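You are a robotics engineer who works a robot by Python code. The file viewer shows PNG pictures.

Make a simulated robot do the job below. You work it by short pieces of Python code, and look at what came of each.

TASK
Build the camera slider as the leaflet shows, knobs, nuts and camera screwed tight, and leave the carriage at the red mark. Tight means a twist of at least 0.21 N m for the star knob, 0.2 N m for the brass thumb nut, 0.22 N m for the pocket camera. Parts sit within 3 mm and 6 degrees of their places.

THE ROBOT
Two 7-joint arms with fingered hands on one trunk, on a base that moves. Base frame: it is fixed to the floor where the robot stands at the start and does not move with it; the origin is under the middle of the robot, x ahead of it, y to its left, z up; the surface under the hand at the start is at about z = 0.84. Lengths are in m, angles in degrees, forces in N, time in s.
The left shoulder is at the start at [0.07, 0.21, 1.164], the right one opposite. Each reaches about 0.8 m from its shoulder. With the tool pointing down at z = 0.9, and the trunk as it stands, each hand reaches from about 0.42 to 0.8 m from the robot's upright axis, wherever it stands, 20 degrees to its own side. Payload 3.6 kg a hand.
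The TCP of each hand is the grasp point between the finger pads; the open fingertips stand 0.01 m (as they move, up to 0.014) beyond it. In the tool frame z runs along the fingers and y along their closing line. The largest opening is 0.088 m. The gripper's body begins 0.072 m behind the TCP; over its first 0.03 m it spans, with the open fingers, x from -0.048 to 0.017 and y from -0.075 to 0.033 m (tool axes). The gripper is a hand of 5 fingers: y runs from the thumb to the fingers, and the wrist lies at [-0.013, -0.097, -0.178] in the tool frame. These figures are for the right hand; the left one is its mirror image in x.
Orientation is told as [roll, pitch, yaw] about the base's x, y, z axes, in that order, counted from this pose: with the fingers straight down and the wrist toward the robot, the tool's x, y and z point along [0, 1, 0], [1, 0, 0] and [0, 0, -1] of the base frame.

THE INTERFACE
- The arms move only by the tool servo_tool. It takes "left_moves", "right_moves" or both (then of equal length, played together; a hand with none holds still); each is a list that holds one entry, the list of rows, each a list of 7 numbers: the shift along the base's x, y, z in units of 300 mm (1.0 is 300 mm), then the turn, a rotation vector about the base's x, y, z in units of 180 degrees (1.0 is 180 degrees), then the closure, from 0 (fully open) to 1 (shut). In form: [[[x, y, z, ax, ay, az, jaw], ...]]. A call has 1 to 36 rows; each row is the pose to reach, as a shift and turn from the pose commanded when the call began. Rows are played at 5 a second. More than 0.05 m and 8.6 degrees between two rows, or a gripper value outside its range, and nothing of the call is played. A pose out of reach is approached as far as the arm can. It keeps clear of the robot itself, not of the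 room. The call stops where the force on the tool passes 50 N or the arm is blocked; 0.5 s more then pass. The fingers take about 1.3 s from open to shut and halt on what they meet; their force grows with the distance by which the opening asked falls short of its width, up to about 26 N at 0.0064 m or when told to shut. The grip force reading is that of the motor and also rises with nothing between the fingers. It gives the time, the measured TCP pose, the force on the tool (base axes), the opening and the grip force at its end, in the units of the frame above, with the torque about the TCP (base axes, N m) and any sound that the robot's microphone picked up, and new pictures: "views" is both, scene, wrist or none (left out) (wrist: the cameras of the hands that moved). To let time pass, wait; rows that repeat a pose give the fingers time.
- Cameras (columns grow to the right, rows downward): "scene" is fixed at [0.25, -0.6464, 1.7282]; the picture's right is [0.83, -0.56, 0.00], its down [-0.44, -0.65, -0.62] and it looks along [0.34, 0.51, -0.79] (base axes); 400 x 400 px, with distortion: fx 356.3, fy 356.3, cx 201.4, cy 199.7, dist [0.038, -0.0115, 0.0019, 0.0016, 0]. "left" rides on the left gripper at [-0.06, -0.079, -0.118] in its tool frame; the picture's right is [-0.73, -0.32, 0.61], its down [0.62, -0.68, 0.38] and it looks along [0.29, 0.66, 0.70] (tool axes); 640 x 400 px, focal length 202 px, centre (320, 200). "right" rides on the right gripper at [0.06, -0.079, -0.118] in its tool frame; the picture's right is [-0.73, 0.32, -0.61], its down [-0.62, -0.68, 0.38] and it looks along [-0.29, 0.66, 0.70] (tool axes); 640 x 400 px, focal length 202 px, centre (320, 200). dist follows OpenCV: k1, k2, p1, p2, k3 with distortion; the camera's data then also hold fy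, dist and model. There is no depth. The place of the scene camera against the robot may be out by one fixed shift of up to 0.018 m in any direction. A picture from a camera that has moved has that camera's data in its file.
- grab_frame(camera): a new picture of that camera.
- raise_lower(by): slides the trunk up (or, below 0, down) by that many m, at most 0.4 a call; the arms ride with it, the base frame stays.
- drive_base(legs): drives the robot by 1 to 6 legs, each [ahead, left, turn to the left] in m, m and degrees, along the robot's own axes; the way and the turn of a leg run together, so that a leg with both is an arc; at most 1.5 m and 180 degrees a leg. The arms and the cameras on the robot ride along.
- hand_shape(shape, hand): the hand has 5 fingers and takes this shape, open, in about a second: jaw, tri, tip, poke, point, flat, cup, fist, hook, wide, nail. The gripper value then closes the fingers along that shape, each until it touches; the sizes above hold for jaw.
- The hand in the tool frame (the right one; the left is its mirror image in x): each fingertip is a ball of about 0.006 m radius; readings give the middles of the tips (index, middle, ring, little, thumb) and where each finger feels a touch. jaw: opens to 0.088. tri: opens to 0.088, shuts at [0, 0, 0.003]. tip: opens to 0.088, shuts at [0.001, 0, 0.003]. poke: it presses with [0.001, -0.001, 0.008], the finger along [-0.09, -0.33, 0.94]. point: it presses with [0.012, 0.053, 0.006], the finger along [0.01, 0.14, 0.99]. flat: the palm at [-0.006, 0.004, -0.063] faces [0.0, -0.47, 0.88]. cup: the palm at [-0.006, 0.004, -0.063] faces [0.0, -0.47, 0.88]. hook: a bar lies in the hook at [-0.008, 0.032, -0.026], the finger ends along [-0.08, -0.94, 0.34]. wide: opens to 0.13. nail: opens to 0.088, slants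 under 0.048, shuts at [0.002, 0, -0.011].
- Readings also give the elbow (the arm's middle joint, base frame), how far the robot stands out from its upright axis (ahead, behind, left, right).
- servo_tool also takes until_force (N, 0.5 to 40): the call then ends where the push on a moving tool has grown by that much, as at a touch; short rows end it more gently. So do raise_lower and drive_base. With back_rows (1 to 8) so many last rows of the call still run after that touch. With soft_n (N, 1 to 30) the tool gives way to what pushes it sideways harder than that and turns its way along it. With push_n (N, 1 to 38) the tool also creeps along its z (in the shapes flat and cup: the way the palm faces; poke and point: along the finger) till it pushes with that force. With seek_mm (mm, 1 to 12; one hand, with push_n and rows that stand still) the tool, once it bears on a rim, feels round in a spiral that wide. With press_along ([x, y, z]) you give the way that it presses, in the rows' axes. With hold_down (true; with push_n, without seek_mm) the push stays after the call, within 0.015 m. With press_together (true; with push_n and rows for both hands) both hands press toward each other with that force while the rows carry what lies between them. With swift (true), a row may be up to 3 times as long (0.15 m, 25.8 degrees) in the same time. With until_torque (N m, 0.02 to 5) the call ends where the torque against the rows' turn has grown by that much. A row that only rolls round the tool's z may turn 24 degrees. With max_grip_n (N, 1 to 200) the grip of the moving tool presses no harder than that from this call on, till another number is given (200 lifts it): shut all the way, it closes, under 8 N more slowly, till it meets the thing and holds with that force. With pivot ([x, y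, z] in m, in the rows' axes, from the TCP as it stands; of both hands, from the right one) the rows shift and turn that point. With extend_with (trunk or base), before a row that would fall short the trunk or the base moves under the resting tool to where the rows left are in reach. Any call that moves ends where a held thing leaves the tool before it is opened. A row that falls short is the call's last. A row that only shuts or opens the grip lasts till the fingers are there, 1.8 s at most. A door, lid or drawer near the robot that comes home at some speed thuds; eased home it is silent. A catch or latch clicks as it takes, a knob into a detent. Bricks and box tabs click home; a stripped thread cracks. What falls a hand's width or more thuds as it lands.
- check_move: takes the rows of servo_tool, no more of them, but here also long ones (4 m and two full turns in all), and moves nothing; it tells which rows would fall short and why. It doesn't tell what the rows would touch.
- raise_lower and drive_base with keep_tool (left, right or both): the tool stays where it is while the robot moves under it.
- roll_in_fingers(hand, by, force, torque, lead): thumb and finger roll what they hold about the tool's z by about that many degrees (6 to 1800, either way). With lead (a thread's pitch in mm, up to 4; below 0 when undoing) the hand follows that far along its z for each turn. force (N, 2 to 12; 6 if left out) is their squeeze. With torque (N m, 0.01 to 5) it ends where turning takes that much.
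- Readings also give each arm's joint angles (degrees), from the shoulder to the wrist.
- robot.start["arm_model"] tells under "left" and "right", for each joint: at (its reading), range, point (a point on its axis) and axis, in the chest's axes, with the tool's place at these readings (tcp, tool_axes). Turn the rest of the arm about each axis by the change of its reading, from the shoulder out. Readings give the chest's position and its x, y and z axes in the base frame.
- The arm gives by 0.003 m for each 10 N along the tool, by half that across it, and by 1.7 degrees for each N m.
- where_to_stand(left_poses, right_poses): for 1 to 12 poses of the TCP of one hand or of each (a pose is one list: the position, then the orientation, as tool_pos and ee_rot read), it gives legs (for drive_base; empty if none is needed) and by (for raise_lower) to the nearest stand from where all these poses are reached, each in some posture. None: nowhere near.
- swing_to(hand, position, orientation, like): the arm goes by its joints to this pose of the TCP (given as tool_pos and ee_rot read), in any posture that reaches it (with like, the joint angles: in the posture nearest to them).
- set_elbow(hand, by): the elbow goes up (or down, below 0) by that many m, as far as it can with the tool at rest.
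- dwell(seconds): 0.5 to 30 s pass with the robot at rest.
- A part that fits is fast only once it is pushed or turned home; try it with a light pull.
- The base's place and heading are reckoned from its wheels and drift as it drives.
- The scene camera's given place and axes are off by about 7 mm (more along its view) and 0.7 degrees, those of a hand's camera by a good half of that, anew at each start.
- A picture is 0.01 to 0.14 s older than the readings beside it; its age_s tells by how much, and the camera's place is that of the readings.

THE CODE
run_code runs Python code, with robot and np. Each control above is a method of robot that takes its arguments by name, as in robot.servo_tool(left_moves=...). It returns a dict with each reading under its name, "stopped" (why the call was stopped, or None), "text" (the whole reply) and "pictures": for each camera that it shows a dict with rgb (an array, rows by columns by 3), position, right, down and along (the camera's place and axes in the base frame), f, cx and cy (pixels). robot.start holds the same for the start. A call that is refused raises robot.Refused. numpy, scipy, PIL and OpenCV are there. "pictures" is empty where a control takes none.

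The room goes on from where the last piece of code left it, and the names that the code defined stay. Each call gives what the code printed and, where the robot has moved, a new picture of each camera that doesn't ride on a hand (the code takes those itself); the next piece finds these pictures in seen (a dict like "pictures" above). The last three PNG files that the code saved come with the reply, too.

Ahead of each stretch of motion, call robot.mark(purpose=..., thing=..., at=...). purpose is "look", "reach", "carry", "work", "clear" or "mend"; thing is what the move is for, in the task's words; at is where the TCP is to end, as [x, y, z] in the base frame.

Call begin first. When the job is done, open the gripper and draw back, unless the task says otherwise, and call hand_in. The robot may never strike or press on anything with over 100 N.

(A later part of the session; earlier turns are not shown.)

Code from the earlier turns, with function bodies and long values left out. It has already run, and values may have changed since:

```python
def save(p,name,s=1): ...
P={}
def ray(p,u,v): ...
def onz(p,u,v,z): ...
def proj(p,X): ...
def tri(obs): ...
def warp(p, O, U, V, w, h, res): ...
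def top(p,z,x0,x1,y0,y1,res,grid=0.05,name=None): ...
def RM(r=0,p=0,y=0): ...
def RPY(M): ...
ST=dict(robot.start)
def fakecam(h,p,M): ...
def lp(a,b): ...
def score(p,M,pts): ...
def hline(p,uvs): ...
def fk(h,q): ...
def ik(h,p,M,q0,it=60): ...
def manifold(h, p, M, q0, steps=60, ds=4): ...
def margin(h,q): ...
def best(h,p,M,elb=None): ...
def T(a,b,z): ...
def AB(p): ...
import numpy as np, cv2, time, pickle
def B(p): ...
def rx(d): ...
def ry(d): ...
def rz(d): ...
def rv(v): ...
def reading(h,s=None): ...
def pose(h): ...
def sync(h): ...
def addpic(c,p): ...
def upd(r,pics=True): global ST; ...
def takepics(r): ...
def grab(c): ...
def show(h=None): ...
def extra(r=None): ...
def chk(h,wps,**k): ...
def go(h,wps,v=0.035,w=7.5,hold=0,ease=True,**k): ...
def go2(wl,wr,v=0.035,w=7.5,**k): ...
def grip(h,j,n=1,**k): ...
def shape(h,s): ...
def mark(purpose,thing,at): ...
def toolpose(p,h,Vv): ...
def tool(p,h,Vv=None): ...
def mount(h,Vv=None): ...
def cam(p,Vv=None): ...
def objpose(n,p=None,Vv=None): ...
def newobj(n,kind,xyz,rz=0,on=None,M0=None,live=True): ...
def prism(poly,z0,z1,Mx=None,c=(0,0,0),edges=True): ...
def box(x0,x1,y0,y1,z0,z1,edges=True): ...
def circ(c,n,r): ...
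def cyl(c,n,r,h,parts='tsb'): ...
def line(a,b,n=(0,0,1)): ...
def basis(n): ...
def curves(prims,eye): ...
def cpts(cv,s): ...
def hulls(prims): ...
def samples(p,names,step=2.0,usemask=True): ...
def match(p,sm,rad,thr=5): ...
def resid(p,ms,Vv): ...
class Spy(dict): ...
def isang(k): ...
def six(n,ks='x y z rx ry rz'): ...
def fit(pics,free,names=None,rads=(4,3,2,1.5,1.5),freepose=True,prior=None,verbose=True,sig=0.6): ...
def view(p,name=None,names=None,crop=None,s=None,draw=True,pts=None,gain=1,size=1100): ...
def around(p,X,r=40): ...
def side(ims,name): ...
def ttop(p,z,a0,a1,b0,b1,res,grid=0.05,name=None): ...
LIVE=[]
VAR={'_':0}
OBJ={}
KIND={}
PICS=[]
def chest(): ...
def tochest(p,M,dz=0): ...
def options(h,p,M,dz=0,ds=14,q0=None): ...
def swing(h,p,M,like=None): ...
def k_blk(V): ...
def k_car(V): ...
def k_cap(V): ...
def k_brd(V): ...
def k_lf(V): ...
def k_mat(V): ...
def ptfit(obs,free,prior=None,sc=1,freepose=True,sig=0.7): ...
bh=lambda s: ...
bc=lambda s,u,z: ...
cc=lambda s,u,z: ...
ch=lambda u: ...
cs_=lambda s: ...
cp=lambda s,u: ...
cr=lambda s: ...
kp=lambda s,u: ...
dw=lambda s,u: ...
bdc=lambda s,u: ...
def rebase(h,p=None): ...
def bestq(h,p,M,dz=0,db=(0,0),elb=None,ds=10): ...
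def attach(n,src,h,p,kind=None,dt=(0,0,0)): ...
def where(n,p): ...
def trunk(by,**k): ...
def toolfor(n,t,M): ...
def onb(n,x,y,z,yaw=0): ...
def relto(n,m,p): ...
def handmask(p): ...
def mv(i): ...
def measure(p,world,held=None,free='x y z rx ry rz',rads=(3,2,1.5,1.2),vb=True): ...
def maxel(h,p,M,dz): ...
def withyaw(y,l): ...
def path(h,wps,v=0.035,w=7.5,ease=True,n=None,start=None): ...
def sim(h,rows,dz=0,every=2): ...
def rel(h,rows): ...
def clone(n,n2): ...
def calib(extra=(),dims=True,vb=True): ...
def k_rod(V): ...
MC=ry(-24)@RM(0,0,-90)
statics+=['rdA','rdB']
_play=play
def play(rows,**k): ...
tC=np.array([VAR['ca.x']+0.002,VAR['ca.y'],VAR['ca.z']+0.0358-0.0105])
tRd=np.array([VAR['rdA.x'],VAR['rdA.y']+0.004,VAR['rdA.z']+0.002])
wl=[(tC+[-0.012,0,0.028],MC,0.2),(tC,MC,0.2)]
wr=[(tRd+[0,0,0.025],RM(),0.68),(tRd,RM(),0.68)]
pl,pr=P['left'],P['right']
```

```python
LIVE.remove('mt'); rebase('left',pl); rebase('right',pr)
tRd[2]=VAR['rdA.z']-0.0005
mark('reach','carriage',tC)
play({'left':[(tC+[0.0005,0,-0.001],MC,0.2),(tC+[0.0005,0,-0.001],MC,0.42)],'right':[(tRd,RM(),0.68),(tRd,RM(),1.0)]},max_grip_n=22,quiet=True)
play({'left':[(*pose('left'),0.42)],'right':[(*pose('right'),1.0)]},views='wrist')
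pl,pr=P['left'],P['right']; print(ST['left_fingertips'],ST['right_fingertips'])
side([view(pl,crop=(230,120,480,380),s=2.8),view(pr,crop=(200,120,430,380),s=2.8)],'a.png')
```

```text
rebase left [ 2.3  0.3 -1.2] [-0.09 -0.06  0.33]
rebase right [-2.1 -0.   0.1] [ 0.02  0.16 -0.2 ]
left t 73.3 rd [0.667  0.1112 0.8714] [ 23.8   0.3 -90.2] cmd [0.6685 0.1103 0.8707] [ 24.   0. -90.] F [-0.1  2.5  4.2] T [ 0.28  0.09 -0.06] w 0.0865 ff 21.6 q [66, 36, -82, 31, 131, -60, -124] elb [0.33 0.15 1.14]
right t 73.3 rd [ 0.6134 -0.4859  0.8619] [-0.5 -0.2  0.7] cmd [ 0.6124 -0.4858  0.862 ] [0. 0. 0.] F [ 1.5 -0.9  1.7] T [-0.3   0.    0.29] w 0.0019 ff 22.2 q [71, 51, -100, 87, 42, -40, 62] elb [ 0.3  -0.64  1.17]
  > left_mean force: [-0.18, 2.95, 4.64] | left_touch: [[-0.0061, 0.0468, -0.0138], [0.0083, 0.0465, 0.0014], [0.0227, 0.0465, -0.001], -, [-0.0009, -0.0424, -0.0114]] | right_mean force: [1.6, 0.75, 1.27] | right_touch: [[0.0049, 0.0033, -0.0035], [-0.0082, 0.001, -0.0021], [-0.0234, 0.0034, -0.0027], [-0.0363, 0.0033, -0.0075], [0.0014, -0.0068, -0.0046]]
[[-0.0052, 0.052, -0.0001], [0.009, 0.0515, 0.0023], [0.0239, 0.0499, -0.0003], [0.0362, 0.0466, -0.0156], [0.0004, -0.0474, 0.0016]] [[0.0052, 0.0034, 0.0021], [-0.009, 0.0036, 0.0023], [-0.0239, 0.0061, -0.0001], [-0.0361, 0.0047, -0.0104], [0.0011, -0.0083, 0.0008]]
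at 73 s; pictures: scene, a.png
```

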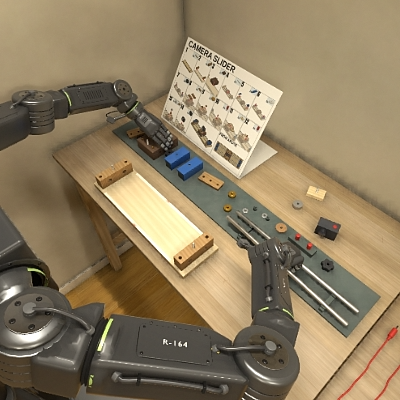

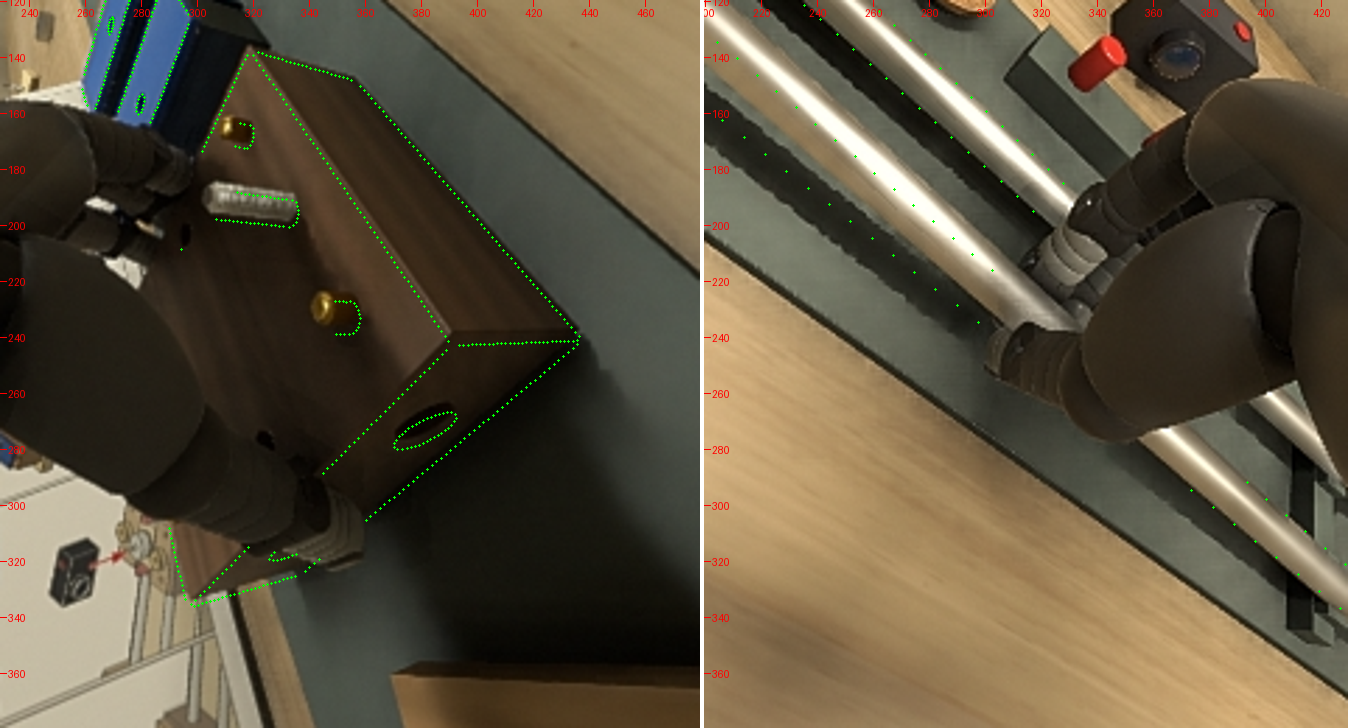

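```python
pL,ML=pose('left'); pR,MR=pose('right')
attach('cah','ca','left',pl); attach('rAh','rdA','right',pr)
mark('carry','carriage',(0.468,-0.118,0.89))
go2([(pL+[0,0,0.012],ML,0.42)],[(pR+[0,0,0.012],MR,1.0)],v=0.005,views='wrist')
pl,pr=P['left'],P['right']
measure(pl,['cL','cR','bd'],'cah',rads=(5,4,3,2,1.5,1.2)); where('cah',pl)
view(pl,'a.png',crop=(230,120,480,380),s=2.8); view(pr,'b.png',s=1.7)
```

```text
left t 74.7 rd [0.6655 0.1104 0.8842] [ 23.9   0.  -90.2] cmd [0.6685 0.1103 0.8827] [ 24.   0. -90.] F [-0.3  0.6 -2.4] T [-0.02 -0.01 -0.02] w 0.0857 ff 22.0 q [67, 38, -82, 36, 130, -59, -121] elb [0.33 0.17 1.15]
right t 74.7 rd [ 0.6138 -0.486   0.8725] [ 0.  -0.1  0.5] cmd [ 0.6124 -0.4858  0.874 ] [0. 0. 0.] F [ 1.2 -0.4  0.3] T [-0.04 -0.02  0.17] w 0.0018 ff 22.0 q [72, 52, -100, 88, 43, -41, 61] elb [ 0.29 -0.65  1.18]
  > left_touch: [[-0.0049, 0.0478, -0.01], [0.0092, 0.0482, 0.0033], [0.0236, 0.0475, -0.0005], -, [-0.001, -0.0421, -0.0105]] | right_touch: [[0.007, 0.0053, -0.0097], [-0.0093, 0.0021, -0.0027], [-0.023, 0.0036, -0.0023], [-0.0359, 0.0029, -0.0079], [-0.0003, -0.0055, -0.0067]]
35/bd:74,0.23 35/cL:64,0.26 35/cR:75,0.10
  l33 x -0.12(0.17) y 0.16(0.31) z -0.11(0.26) rx 0.05(0.08) ry 0.04(0.09) rz 0.13(0.06)
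35/cah:361,0.15
  cah x -9.85(0.10) y 2.62(0.09) z 24.91(0.12) rx 0.68(0.11) ry -6.18(0.11) rz 0.75(0.06)
cah [0.6672 0.1074 0.8569] [ 0.28 -6.27  0.9 ]
at 75 s; pictures: scene, a.png, b.png
```

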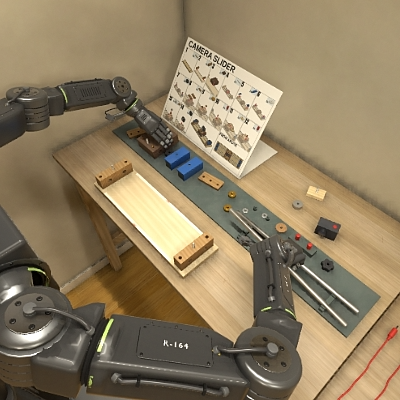

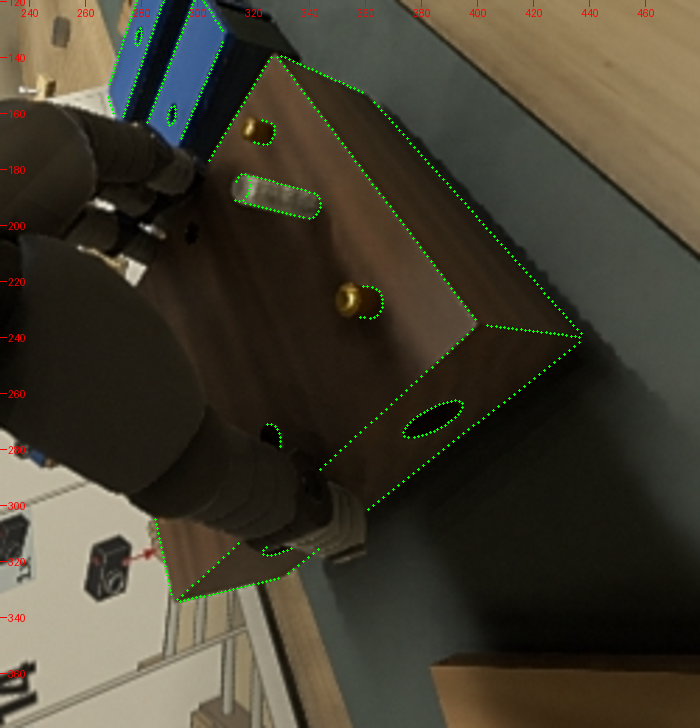

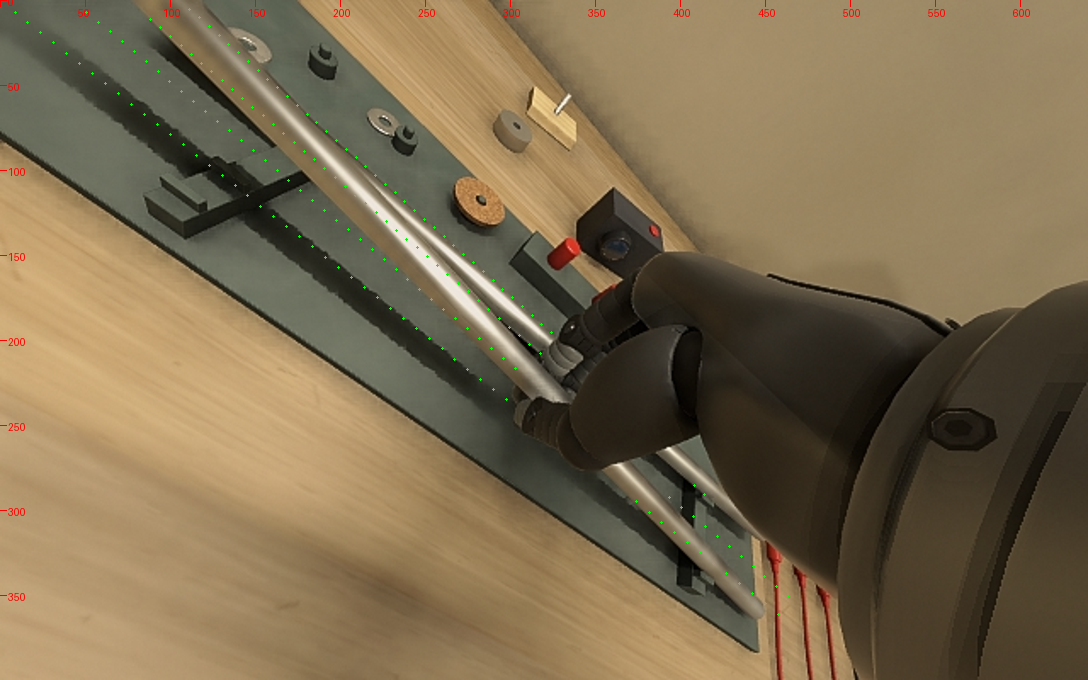

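```python
trunk(0.06)
pl=grab('left'); pr=grab('right'); clone('cah','cah2'); pl['objs']=list(LIVE)
measure(pl,['cL','cR','bd'],'cah2',rads=(5,4,3,2,1.5,1.2)); where('cah2',pl)
view(pl,'a.png',crop=(230,120,480,380),s=2.5); view(pr,'b.png',s=1.7,draw=False)
```

```text
left t 76.1 rd [0.6671 0.1094 0.9446] [ 23.9   0.  -90.2] cmd [0.6685 0.1103 0.9427] [ 24.   0. -90.] F [-1.1  0.1 -2.3] T [ 0.01 -0.    0.01] w 0.0858 ff 22.0 q [68, 38, -84, 37, 132, -59, -121] elb [0.33 0.16 1.21]
right t 76.1 rd [ 0.6141 -0.4857  0.9324] [0.1 0.1 0.1] cmd [ 0.6124 -0.4858  0.934 ] [0. 0. 0.] F [-0.8  1.  -0.4] T [-0.01 -0.01 -0.01] w 0.0001 ff 22.4 q [73, 52, -101, 88, 43, -41, 63] elb [ 0.29 -0.65  1.24]
  > left_touch: [[-0.006, 0.0473, -0.0105], [0.0085, 0.0476, 0.0011], [0.0234, 0.0484, -0.0016], -, [0.0007, -0.0417, -0.0104]] | right_touch: [[0.0069, 0.0047, -0.0176], -, [-0.0226, 0.0, -0.0046], [-0.033, 0.0002, -0.0104], [-0.0009, -0.0068, -0.017]]
[0.056, -0.2065, 1.3054]
36/bd:119,0.14 36/cL:14,0.68 36/cR:60,0.23
  l34 x 0.27(0.23) y 0.23(0.26) z -0.49(0.36) rx 0.06(0.08) ry 0.02(0.09) rz 0.10(0.05)
36/cah2:386,0.13
  cah2 x -9.34(0.09) y 2.66(0.09) z 25.23(0.12) rx 1.08(0.11) ry -6.10(0.10) rz -0.09(0.06)
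cah2 [0.6682 0.107  0.9164] [ 0.78 -6.18 -0.03]
at 76 s; pictures: scene, a.png, b.png
```

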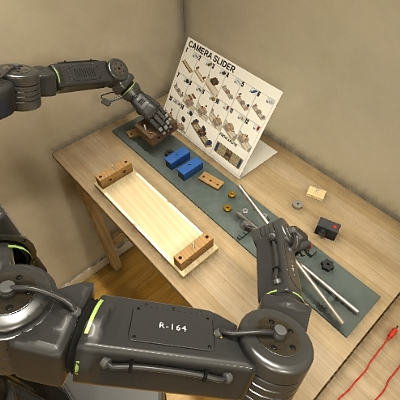

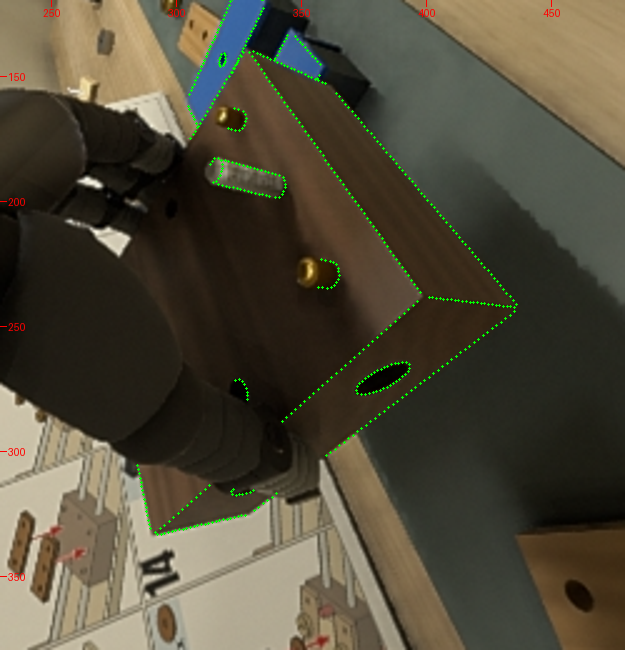

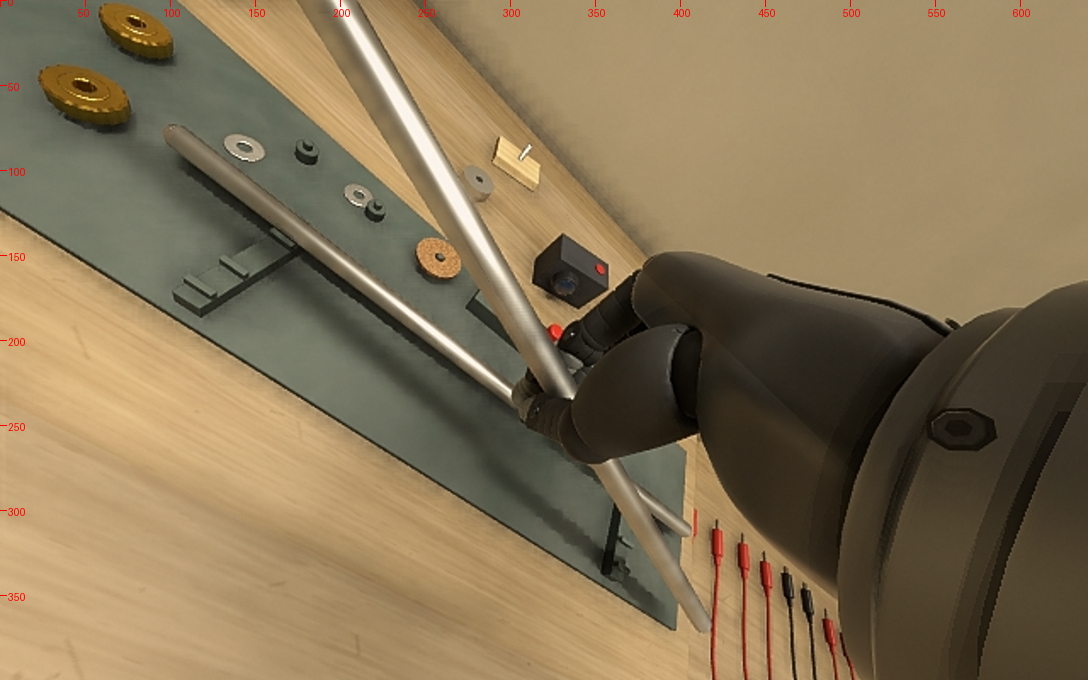

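```python
def rodinit(n,p,uv1,uv2,near):
    """axis through two pixels, placed in the tool plane y=near"""
    h=p['hand']; ct,cM=mount(h); c=dict(position=ct,right=cM[:,0],down=cM[:,1],along=cM[:,2],f=201.9,cx=319.5,cy=199.5)
    X=[]
    for uv in(uv1,uv2):
        o,d=ray(c,*uv); X.append(o+d*(near-o[1])/d[1])
    return X
X1,X2=rodinit('rAh',pr,(193,2),(415.5,370),-0.001); print(X1,X2,np.linalg.norm(X1-X2))
d=(X1-X2)/np.linalg.norm(X1-X2); print(np.degrees(np.arctan2(-d[2],d[0])))
def setrod(n,tail,d,h):
    x=np.cross(d,[0,0,-1.]); x/=np.linalg.norm(x); M0=np.c_[x,d,np.cross(x,d)]
    newobj(n,'rod',tail+d*VAR['rod.L']/2,on=h,M0=M0)
setrod('rAh',X2,d,'right'); pr['objs']=list(LIVE)
fit([pr],six('rAh','x y z rx rz'),names=['rAh'],freepose=False,rads=(4,3,2,1.5))
def rodinfo(n,p):
    t,M=objpose(n,p); d=M[:,1]; print(n,'mid',t.round(4),'tip',(t+d*0.204).round(4),'tail',(t-d*0.204).round(4),'elev %.2f az %.2f'%(np.degrees(np.arcsin(d[2])),np.degrees(np.arctan2(-d[0],d[1])))); return t,d
rodinfo('rAh',pr)
pr2=grab('right'); print(np.abs(pr2['rgb'].astype(int)-pr['rgb']).mean())
view(pr2,'a.png',crop=(160,0,460,400),names=['rAh']); view(pl,'b.png',crop=(150,0,330,120),names=['rAh'])
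```

```text
[ 0.10883991 -0.001      -0.06607802] [-0.30571227 -0.001       0.1126555 ] 0.45144123153309273
23.323214048481496
37/rAh:75,0.12
  rAh x -120.36(9.42) y -11.39(2.43) z 23.56(3.82) rx -4.20(0.69) rz -5.08(0.81)
rAh mid [ 0.6025 -0.6054  0.9087] tip [ 0.6204 -0.4135  0.9758] tail [ 0.5847 -0.7972  0.8417] elev 19.18 az -5.32
4.54178515625
at 76 s; pictures: a.png, b.png
```

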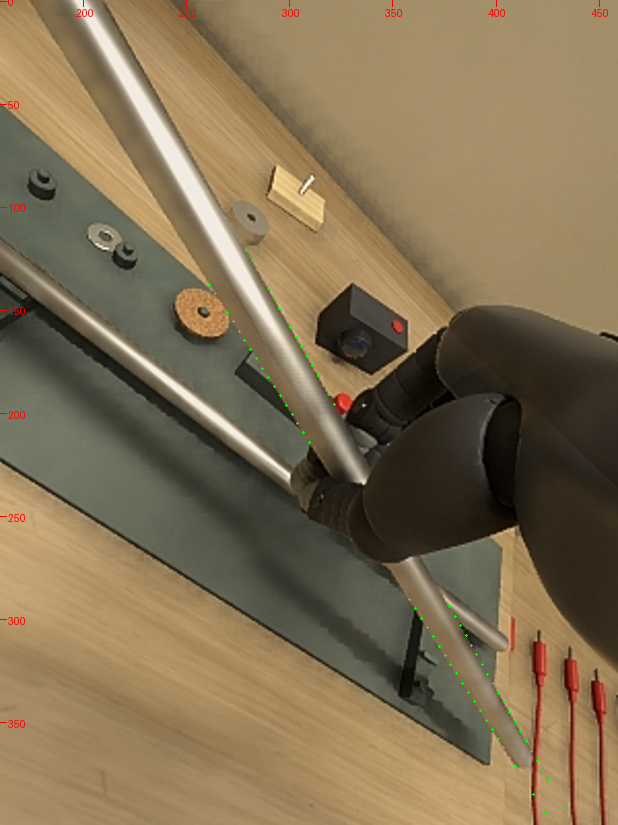

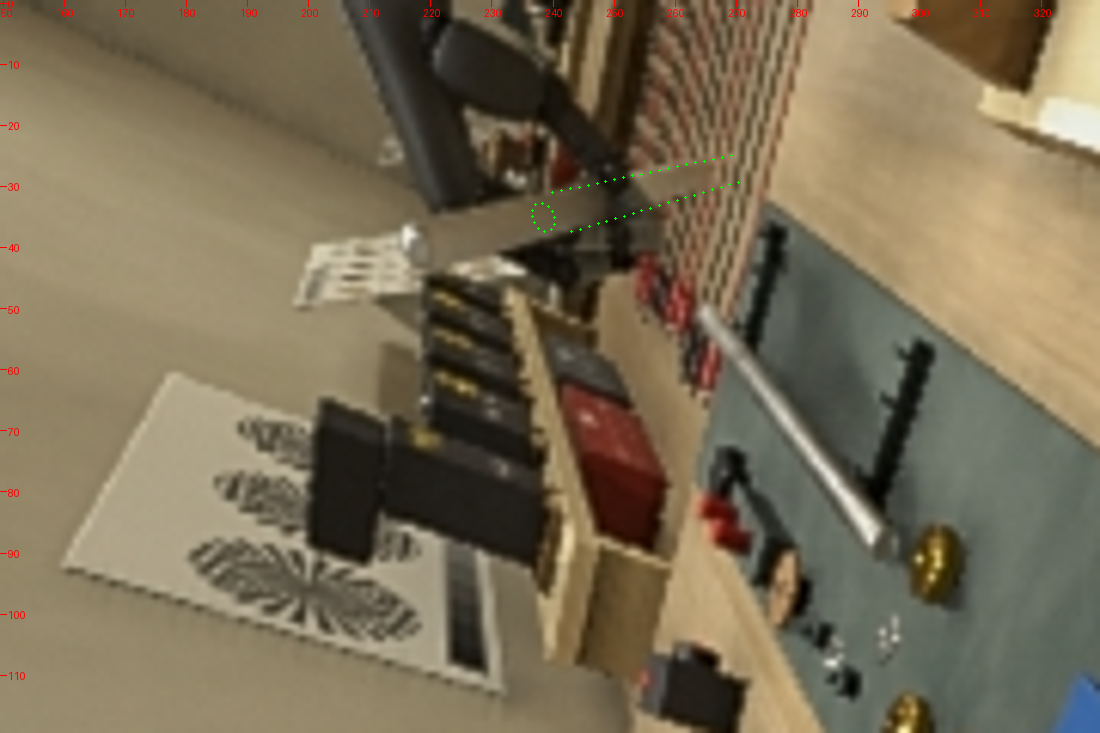

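```python
def k_rod(V): # along y, centred
    L=V['rod.L']/2; c=V['rod.c']
    return [cyl((0,-L+c,0),(0,1,0),V['rod.r'],2*(L-c),'s'),cyl((0,-L+c*0.5,0),(0,1,0),V['rod.r']-c*0.35,2*L-c,'tb')]
KIND['rod']=k_rod
def slide(n,s):
    on=OBJ[n]['on']; OBJ[n]['on']=None; t,M=objpose(n); OBJ[n]['on']=on
    for k,v in zip('xyz',t+M[:,1]*s): VAR[n+'.'+k]=v
slide('rAh',0.118); pl['objs']=list(LIVE)
ptfit([(pr['id'],'rAh',(0,-0.204,0),414.5,369.5),(pl['id'],'rAh',(0,0.204,0),217.5,39),(pr['id'],'rAh',(0,0.09,0),*proj(cam(pr),objpose('rAh',pr)[0]+objpose('rAh',pr)[1][:,1]*0.09))],six('rAh','x y z rx rz'),freepose=False)
fit([pr,pr2,pl],six('rAh','x y z rx rz'),names=['rAh'],freepose=False,rads=(2,1.5,1.5)); rodinfo('rAh',pr)
side([view(pr2,crop=(160,0,460,400),names=['rAh'],s=1.8),view(pl,crop=(205,10,285,60),names=['rAh'],s=7)],'a.png')
```

```text
res px [0.1 0.3 0.1]
{'rAh.x': -9.8, 'rAh.y': -3.26, 'rAh.z': -16.84, 'rAh.rx': -4.38, 'rAh.rz': -5.39}
37/rAh:91,0.10 38/rAh:91,0.10 36/rAh:56,0.20
  rAh x -7.89(1.64) y -1.58(0.26) z -16.17(0.59) rx -4.43(0.09) rz -5.36(0.10)
rAh mid [ 0.6122 -0.493   0.9487] tip [ 0.6311 -0.301   1.0149] tail [ 0.5934 -0.685   0.8825] elev 18.94 az -5.60
at 76 s; pictures: a.png
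```

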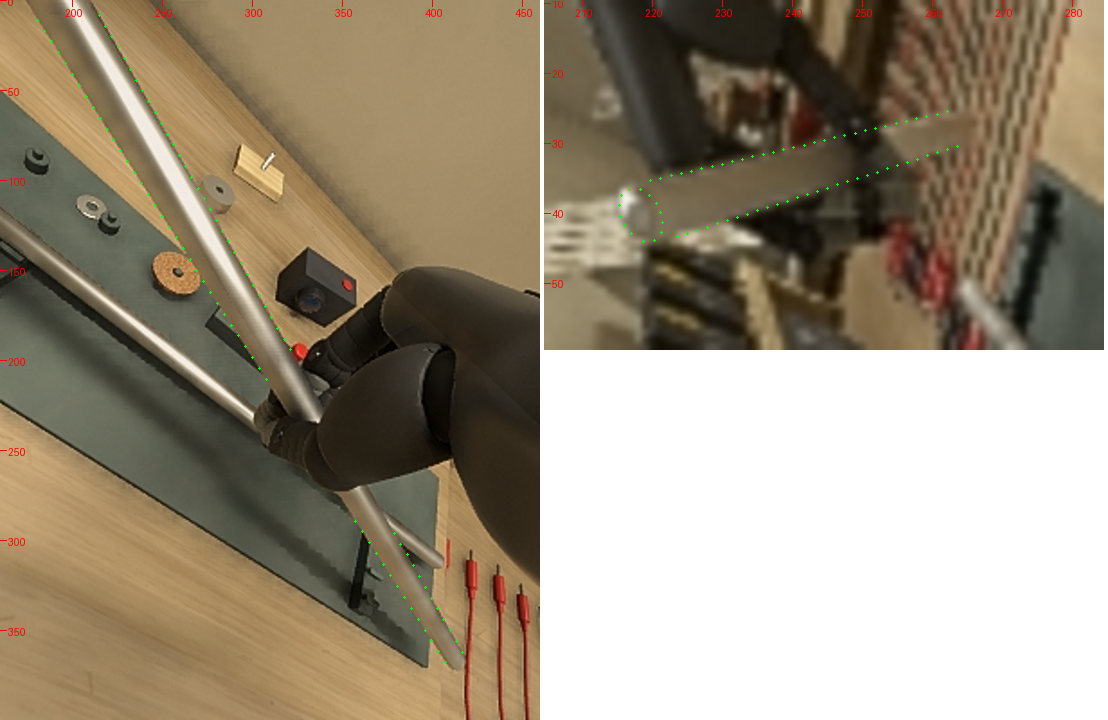

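```python
def local(n,X,p=None):
    t,M=objpose(n,p); return (np.array(X)-t)@M
for i,uv in[(7,(284,644)),(1,(15,547)),(1,(221,374)),(0,(1041,531))]: print('mark',(local('bd',onz(cam(PICS[i]),uv[0]/2-.25,uv[1]/2-.25,VAR['bd.z']))*1000).round(1))
T0,M0=tool(pl,'left'); print((local('cah2',T0+np.array(ST['left_fingertips'])@M0.T,pl)*1000).round(1))
rebase('left',pl); rebase('right',pr)
YC=-0.03
tC1,MC1=toolfor('cah2',*onb('bd',0,YC,0.006)); print(tC1,RPY(MC1))
def rodpose(n,p,tip,dirn=(0,1,0),spin=0):
    """tool pose that lays held rod n along dirn with its tip at tip (least turn from the present pose)"""
    t,M=objpose(n,p); T0,M0=tool(p,OBJ[n]['on']); d=M[:,1]; dirn=np.array(dirn,float)
    ax=np.cross(d,dirn); Rr=rv(dirn*np.radians(spin))@rv(ax/np.linalg.norm(ax)*np.arcsin(np.linalg.norm(ax)))
    return np.array(tip)+Rr@(T0-(t+d*0.204)),Rr@M0
DB=objpose('bd')[1][:,1]
for x in(0.027,-0.027):
    for y in(-0.215,-0.044):
        tR,MR=rodpose('rAh',pr,onb('bd',x,y,0.0198)[0],DB); print(x,y,tR.round(4),RPY(MR).round(1),bestq('right',tR,MR))
wl=[(np.array([0.58,0.0,0.945]),None,0.42),(tC1+[0.005,0.005,0.02],MC1,0.42),(tC1,MC1,0.42)]
tR,MR=rodpose('rAh',pr,onb('bd',0.027,-0.217,0.0198)[0],DB)
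wr=[(tR+[0.01,-0.002,0.03],MR,1),(tR,MR,1)]
print(chk('left',wl)[:200]); print(chk('right',wr)[:200]); sim('left',path('left',wl),0,3)
```

```text
mark [62.  -0.2  0. ]
mark [-61.9   0.8   0. ]
mark [62.4  0.2  0. ]
mark [61.8  0.5  0. ]
[[ -4.7 -49.2  26. ]
 [ 10.1 -48.2  26.6]
 [ 22.5 -48.1  34. ]
 [ 30.9 -43.3  53.4]
 [  2.3  49.7  24.8]]
rebase left [-2.  -0.6  0.6] [ 0.    0.09 -0.12]
rebase right [ 1.4  0.7 -1.4] [0.14 0.08 0.1 ]
[ 0.46704169 -0.14467933  0.89425401] [ 17.72514782  -0.78968485 -90.0308414 ]
0.027 -0.215 [ 0.4942 -0.5343  0.8633] [-18.8   1.    5.4] (27, [67, 60, -113, 105, 12, -54, 77], [0.25, -0.67, 1.22])
0.027 -0.044 [ 0.4941 -0.3633  0.8633] [-18.8   1.    5.4] (11, [80, 27, -131, 104, 24, -70, 99], [0.37, -0.54, 1.24])
-0.027 -0.215 [ 0.4402 -0.5344  0.8633] [-18.8   1.    5.4] (23, [71, 63, -124, 114, 5, -58, 86], [0.24, -0.68, 1.24])
-0.027 -0.044 [ 0.4401 -0.3634  0.8633] [-18.8   1.    5.4] (6, [83, 24, -139, 113, 22, -75, 111], [0.38, -0.53, 1.25])
every row is in reach
left fingertips at the last pose, as now bent (base frame): [[0.485, -0.128, 0.893], [0.499, -0.125, 0.895], [0.512, -0.123, 0.902], [0.519, -0.118, 0.921], [0.478, -0.029, 0.892
every row is in reach
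right fingertips at the last pose, as now bent (base frame): [[0.566, -0.457, 0.86], [0.569, -0.468, 0.866], [0.572, -0.48, 0.874], [0.577, -0.487, 0.887], [0.564, -0.463, 0.864]
0 [0.656 0.096 0.944] [ 24.   0. -90.] [  67   42  -85   45  131  -54 -117] True elb [0.321 0.182 1.211] max b 0.182
3 [0.593 0.016 0.945] [ 24.   0. -90.] [ 70  52 -95  80 119 -35 -93] True elb [0.288 0.224 1.229] max b 0.224
6 [ 0.525 -0.073  0.939] [ 21.  -0. -90.] [  79   50 -112  100   95  -21  -57] True elb [0.303 0.216 1.252] max b 0.222
9 [ 0.471 -0.141  0.912] [ 18.  -1. -90.] [  75   43 -113  106   62  -21  -20] True elb [0.322 0.188 1.23 ] max b 0.198
10 [ 0.467 -0.145  0.894] [ 18.  -1. -90.] [  72   42 -113  104   59  -20  -19] True elb [0.322 0.183 1.217] max b 0.192
at 76 s; pictures: scene
```

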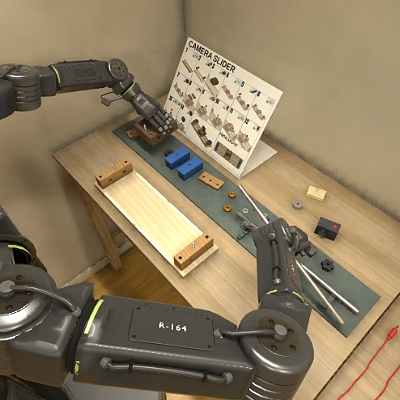

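```python
for sp in(0,-10,-20):
    print(sp,[bestq('right',*rodpose('rAh',pr,onb('bd',0.027,y,0.0198)[0],DB,sp))[:2] for y in(-0.215,-0.044)])
SP=-10
tR,MR=rodpose('rAh',pr,onb('bd',0.027,-0.219,0.0198)[0],DB,SP)
wr=[(tR+[0.03,-0.002,0.045],MR,1),(tR,MR,1)]
mark('carry','carriage',tC1)
go2(wl,wr,v=0.028,w=5,views='wrist')
pl,pr=P['left'],P['right']
view(pl,'a.png',s=1.7); view(pr,'b.png',s=1.7)
```

```text
0 [(27, [67, 60, -113, 105, 12, -54, 77]), (11, [80, 27, -131, 104, 24, -70, 99])]
-10 [(28, [0, 47, -30, 106, -5, -53, 41]), (12, [5, 20, -38, 105, -23, -69, 36])]
-20 [(35, [-3, 47, -31, 105, -22, -46, 56]), (29, [-7, 8, -25, 104, -39, -52, 31])]
left t 80.4 rd [ 0.4684 -0.1452  0.8944] [ 18.1  -0.8 -90. ] cmd [ 0.467  -0.1447  0.8943] [ 17.7  -0.8 -90. ] F [-0.1 -0.2 -2.5] T [-0.   -0.01  0.05] w 0.0851 ff 21.7 q [70, 42, -110, 105, 58, -21, -20] elb [0.32 0.19 1.21]
right t 80.4 rd [ 0.4978 -0.54    0.8646] [-19.9  -9.4   5.6] cmd [ 0.4973 -0.5383  0.8638] [-19.7  -9.    5.5] F [ 0.1  0.3 -0.4] T [ 0.01 -0.   -0.01] w 0.0001 ff 22.1 q [56, 62, -105, 106, -6, -56, 86] elb [ 0.23 -0.68  1.21]
  > left_touch: [[-0.0063, 0.0468, -0.0088], [0.0091, 0.0465, 0.003], [0.0232, 0.0458, 0.0014], -, [-0.0013, -0.0438, -0.0085]] | right_touch: [[0.0067, 0.0046, -0.0181], -, [-0.0227, -0.0019, -0.0051], [-0.0336, -0.0029, -0.0097], [0.0004, -0.0083, -0.0163]]
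at 80 s; pictures: scene, a.png, b.png
```

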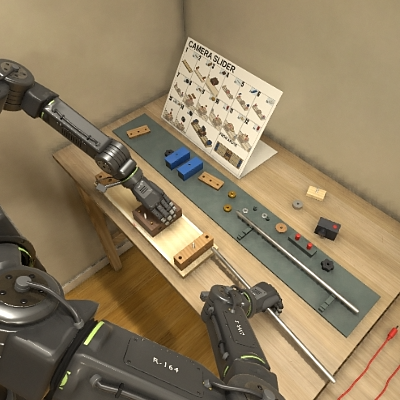

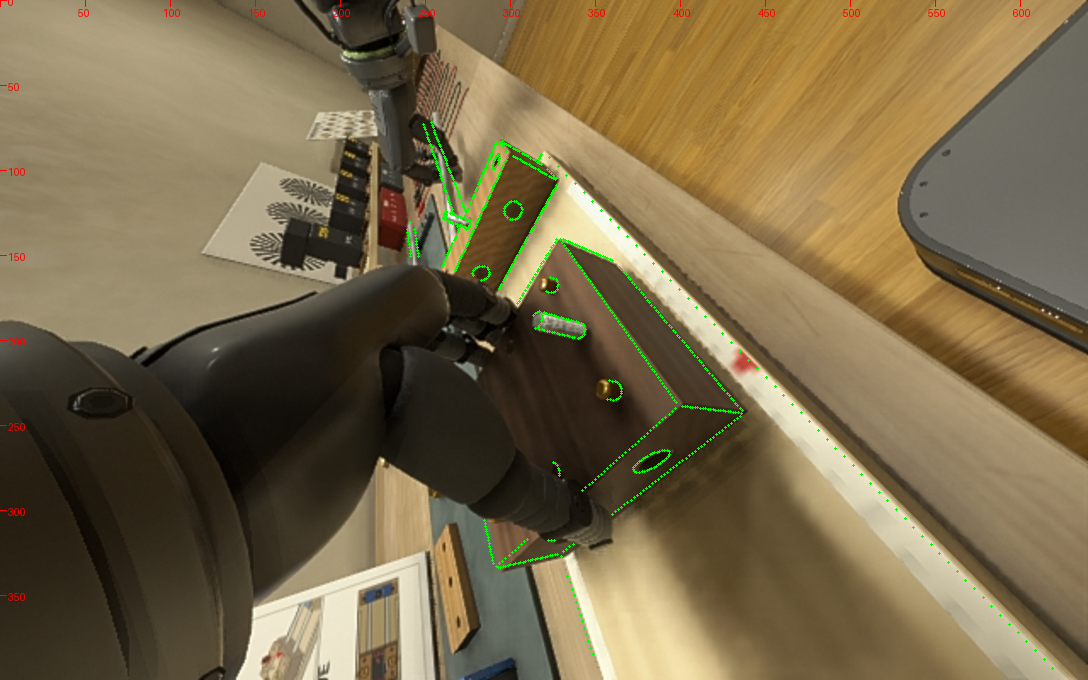

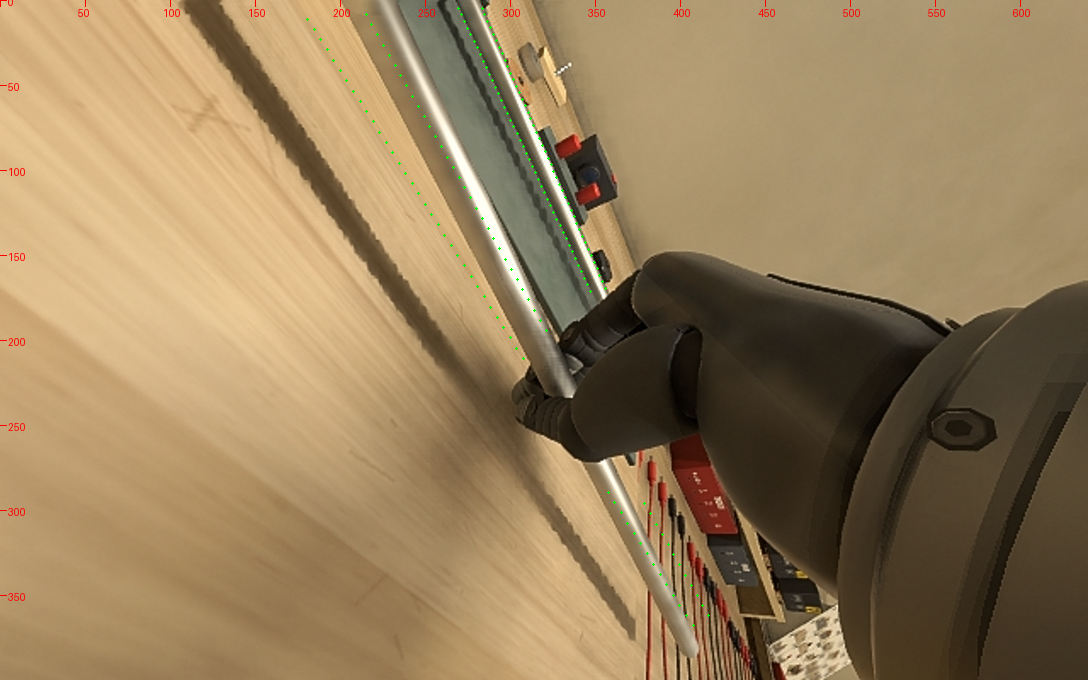

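```python
print(ST['right_fingertips'])
clone('cah2','cah3'); clone('rAh','rAh2'); pl['objs']=pr['objs']=list(LIVE)
measure(pl,['bd','eR'],'cah3',rads=(2,1.5,1.2)); relto('cah3','bd',pl)
measure(pr,['rdB'],rads=(2,1.5))
VAR['rAh2.rz']-=4
for k in range(2):
    t,M=objpose('rAh2',pr); uv=proj(cam(pr),t+M[:,1]*0.09); f=(uv[1]-2)/(200-2); u=222+(319-222)*f
    ptfit([(pr['id'],'rAh2',(0,-0.204,0),408,385),(pr['id'],'rAh2',(0,0.09,0),u,uv[1])],six('rAh2','rx rz'),freepose=False)
pl['masks']=[[(225,40),(275,40),(275,108),(225,108)]]; pl.pop('_hm2',None)
fit([pr],six('rAh2','x y z rx rz'),names=['rAh2'],freepose=False,rads=(4,3,2,1.5)); rodinfo('rAh2',pr)
side([view(pr,crop=(160,0,460,400),names=['rAh2'],s=1.8),view(pl,crop=(230,60,300,170),names=['rAh2','eR','bd'],s=7)],'a.png')
```

```text
[[0.006, 0.0009, 0.003], [-0.0085, 0.0, 0.0007], [-0.0223, 0.0009, -0.0021], [-0.0351, 0.0, -0.0116], [0.0001, -0.0027, 0.001]]
40/bd:103,0.34 40/eR:194,0.13
  l35 x 0.95(0.11) y 0.51(0.47) z 0.40(0.16) rx 0.07(0.06) ry -0.03(0.08) rz 0.02(0.04)
40/cah3:391,0.13
  cah3 x -10.05(0.09) y 1.59(0.09) z 26.21(0.13) rx 1.06(0.11) ry -5.62(0.11) rz 1.05(0.06)
cah3 in bd [  1.88 -28.55   5.31] [0.08 0.11 1.19]
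39/rdB:88,0.14
  r30 x -0.13(0.77) y -0.00(0.80) z -0.21(0.37) rx -0.01(0.08) ry 0.01(0.10) rz 0.00(0.10)
res px [0.3 3.6]
{'rAh2.rx': -3.19, 'rAh2.rz': -10.35}
res px [0.6 1.6]
{'rAh2.rx': -3.11, 'rAh2.rz': -10.39}
39/rAh2:92,0.07
  rAh2 x -7.65(9.23) y -2.17(2.05) z -15.81(3.67) rx -2.43(0.61) rz -9.18(0.75)
rAh2 mid [ 0.4929 -0.542   0.8801] tip [ 0.5048 -0.3385  0.8889] tail [ 0.481  -0.7454  0.8713] elev 2.47 az -3.35
at 80 s; pictures: a.png
```

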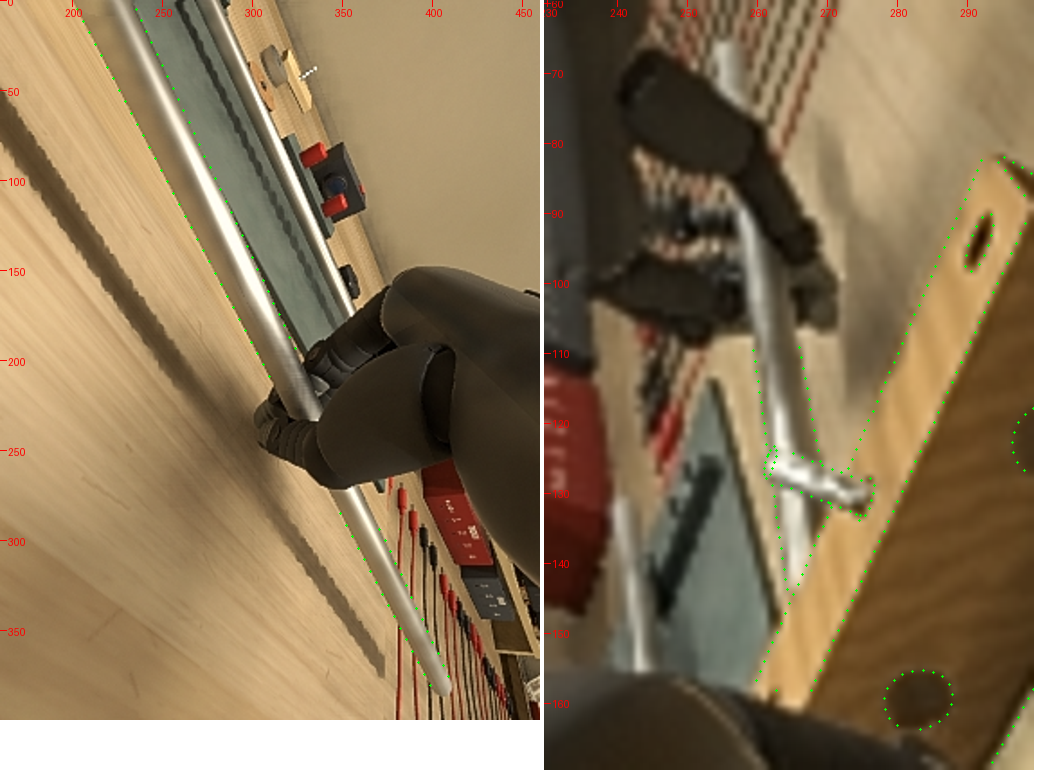

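```python
def k_rod(V): # along y, centred
    L=V['rod.L']/2; c=V['rod.c']
    return [cyl((0,-L+c,0),(0,1,0),V['rod.r'],2*(L-c),'s'),circ((0,L-c*0.3,0),(0,1,0),V['rod.r']-c*0.6),circ((0,-L+c*0.3,0),(0,-1,0),V['rod.r']-c*0.6)]
KIND['rod']=k_rod
pri=lambda n,s:{n+'.x':(VAR[n+'.x'],s)}
fit([pr,pl],six('rAh2','y z rx rz'),names=['rAh2'],freepose=False,rads=(2,1.5,1.5),prior={'rAh2.x':(-0.0079,0.001)}); rodinfo('rAh2',pr)
rebase('left',pl); rebase('right',pr)
tC2,MC2=toolfor('cah3',*onb('bd',0,0.0,0.0))
tR,MR=rodpose('rAh2',pr,onb('bd',0.027,-0.212,0.0198)[0],DB)
mark('carry','carriage',tC2)
go2([(tC2+[0,-0.003,0.004],MC2,0.42),(tC2,MC2,0.42)],[(tR,MR,1)],v=0.008,w=2,views='wrist')
pl,pr=P['left'],P['right']; pl['masks']=[[(225,30),(285,30),(285,108),(225,108)]]
clone('cah3','cah4'); clone('rAh2','rAh3'); pl['objs']=pr['objs']=list(LIVE)
measure(pl,['bd','eR'],'cah4',rads=(2,1.5,1.2)); relto('cah4','bd',pl)
measure(pr,['rdB'],rads=(2,1.5))
side([view(pr,crop=(160,0,460,400),names=['rAh3'],s=1.8),view(pl,crop=(230,50,310,170),names=['rAh3','eR','bd'],s=6)],'a.png')
```

```text
39/rAh2:90,0.07 40/rAh2:27,0.33
  rAh2 y -2.02(1.25) z -15.53(1.16) rx -2.42(0.59) rz -9.17(0.73) x -7.90(1.00)
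rAh2 mid [ 0.4931 -0.5423  0.8799] tip [ 0.505  -0.3388  0.8888] tail [ 0.4812 -0.7458  0.8711] elev 2.48 az -3.34
rebase left [2.1 0.3 0.5] [ 0.1  -0.37  0.05]
rebase right [ 0.3 -1.4 -0.6] [-0.11 -0.38  0.05]
left t 81.8 rd [ 0.4668 -0.114   0.8895] [ 17.8  -0.8 -91.3] cmd [ 0.4672 -0.1158  0.8894] [ 18.2  -0.8 -91.2] F [ 0.2 -0.2 -0.4] T [-0.05  0.01  0.  ] w 0.0851 ff 22.1 q [74, 45, -116, 104, 68, -16, -31] elb [0.31 0.2  1.23]
right t 81.8 rd [ 0.497  -0.5324  0.8653] [-22.4  -8.8   9.6] cmd [ 0.4976 -0.5315  0.8644] [-22.4  -9.    9.3] F [ 0.1  0.6 -0.8] T [-0.01 -0.03  0.04] w 0.0001 ff 21.8 q [56, 62, -106, 107, -7, -56, 82] elb [ 0.23 -0.68  1.2 ]
  > left_touch: [[-0.0066, 0.0474, -0.0096], [0.0089, 0.047, 0.0032], [0.0225, 0.0461, -0.0011], -, [-0.0008, -0.0436, -0.0087]] | right_touch: [[0.0065, 0.0051, -0.0185], -, [-0.0228, -0.0015, -0.0033], [-0.0339, -0.0029, -0.0078], [-0.0004, -0.0082, -0.0163]]
42/bd:92,0.27 42/eR:151,0.14
  l36 x 0.23(0.09) y 0.33(0.54) z 0.55(0.18) rx 0.07(0.06) ry -0.04(0.09) rz 0.06(0.04)
42/cah4:353,0.15
  cah4 x -9.77(0.10) y 1.46(0.09) z 26.25(0.13) rx 1.15(0.11) ry -5.98(0.11) rz 0.67(0.06)
cah4 in bd [-0.75  2.12  0.16] [ 0.16 -0.09 -0.45]
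41/rdB:84,0.13
  r31 x 0.14(0.77) y 0.00(0.80) z 0.60(0.37) rx 0.01(0.08) ry -0.03(0.10) rz -0.00(0.10)
at 82 s; pictures: scene, a.png
```

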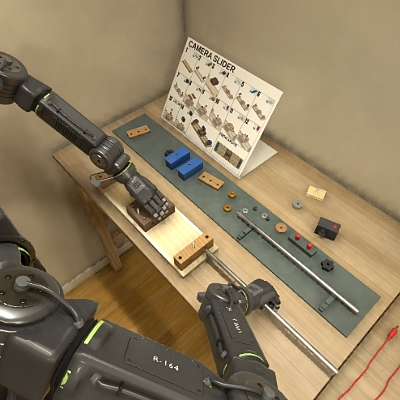

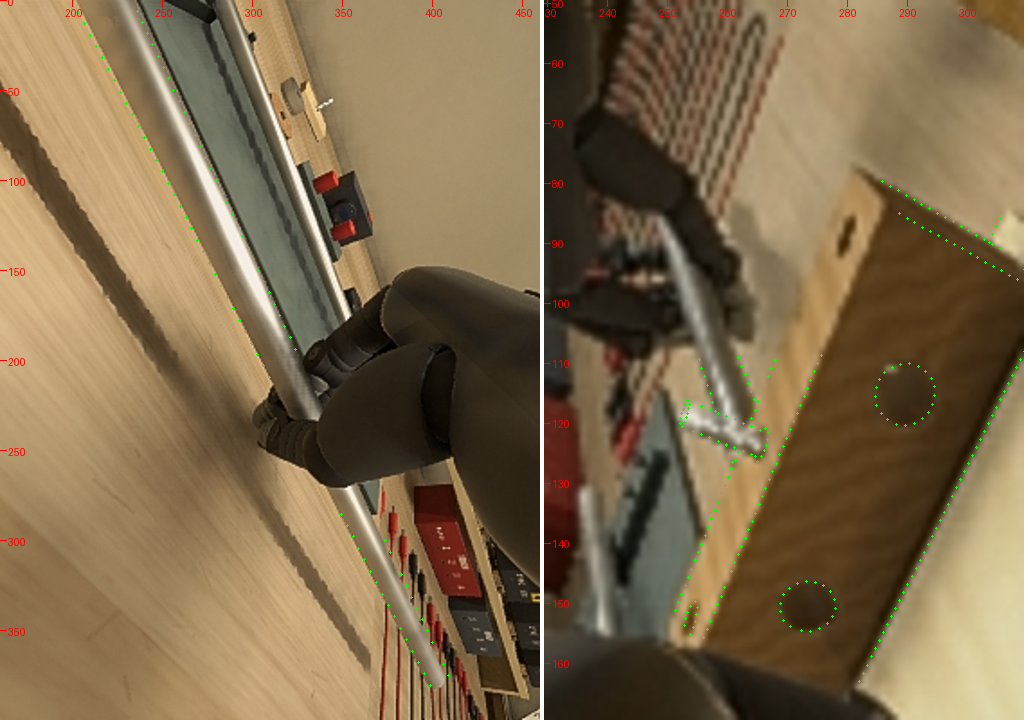

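```python
_cam=cam; _hm=handmask
def cam(p,Vv=None):
    if p.get('hand')=='scene':
        g=(Vv or VAR).get; k='sc%d.'%p['stand']; Rr=rv(np.radians([g(k+'rx',0),g(k+'ry',0),g(k+'rz',0)]))
        c=dict(f=p['f'],fy=p['fy'],cx=p['cx'],cy=p['cy'],dist=p['dist'],rgb=p['rgb'],position=p['position']+np.array([g(k+'x',0),g(k+'y',0),g(k+'z',0)]))
        for a in('right','down','along'): c[a]=Rr@p[a]
        return c
    return _cam(p,Vv)
def handmask(p):
    if p['hand']=='scene':
        m=np.zeros((400,640),np.uint8); m[:,397:]=1
        for po in p.get('masks',[]): cv2.fillPoly(m,[np.array(po,np.int32)],1)
        return m
    return _hm(p)
def scene(n=4):
    ps=[robot.grab_frame(camera='scene')['pictures']['scene'] for _ in range(n)]
    p=dict(ps[0]); p['rgb']=np.mean([q['rgb'] for q in ps],0).round().astype(np.uint8); p=addpic('scene',p); p['skip']=True; return p
ps=scene()
SCP={k:(0,0.015 if not isang(k) else 0.7) for k in six('sc1')}
print(proj(cam(ps),[onb('eR',0.047,0,0.04)[0],onb('cR',0,0,0)[0]]))
view(ps,'a.png',crop=(80,120,380,390),s=3.6)
```

```text
[[208.35443145 239.51287004]
 [190.93529421 167.77880135]]
at 82 s; pictures: a.png
```

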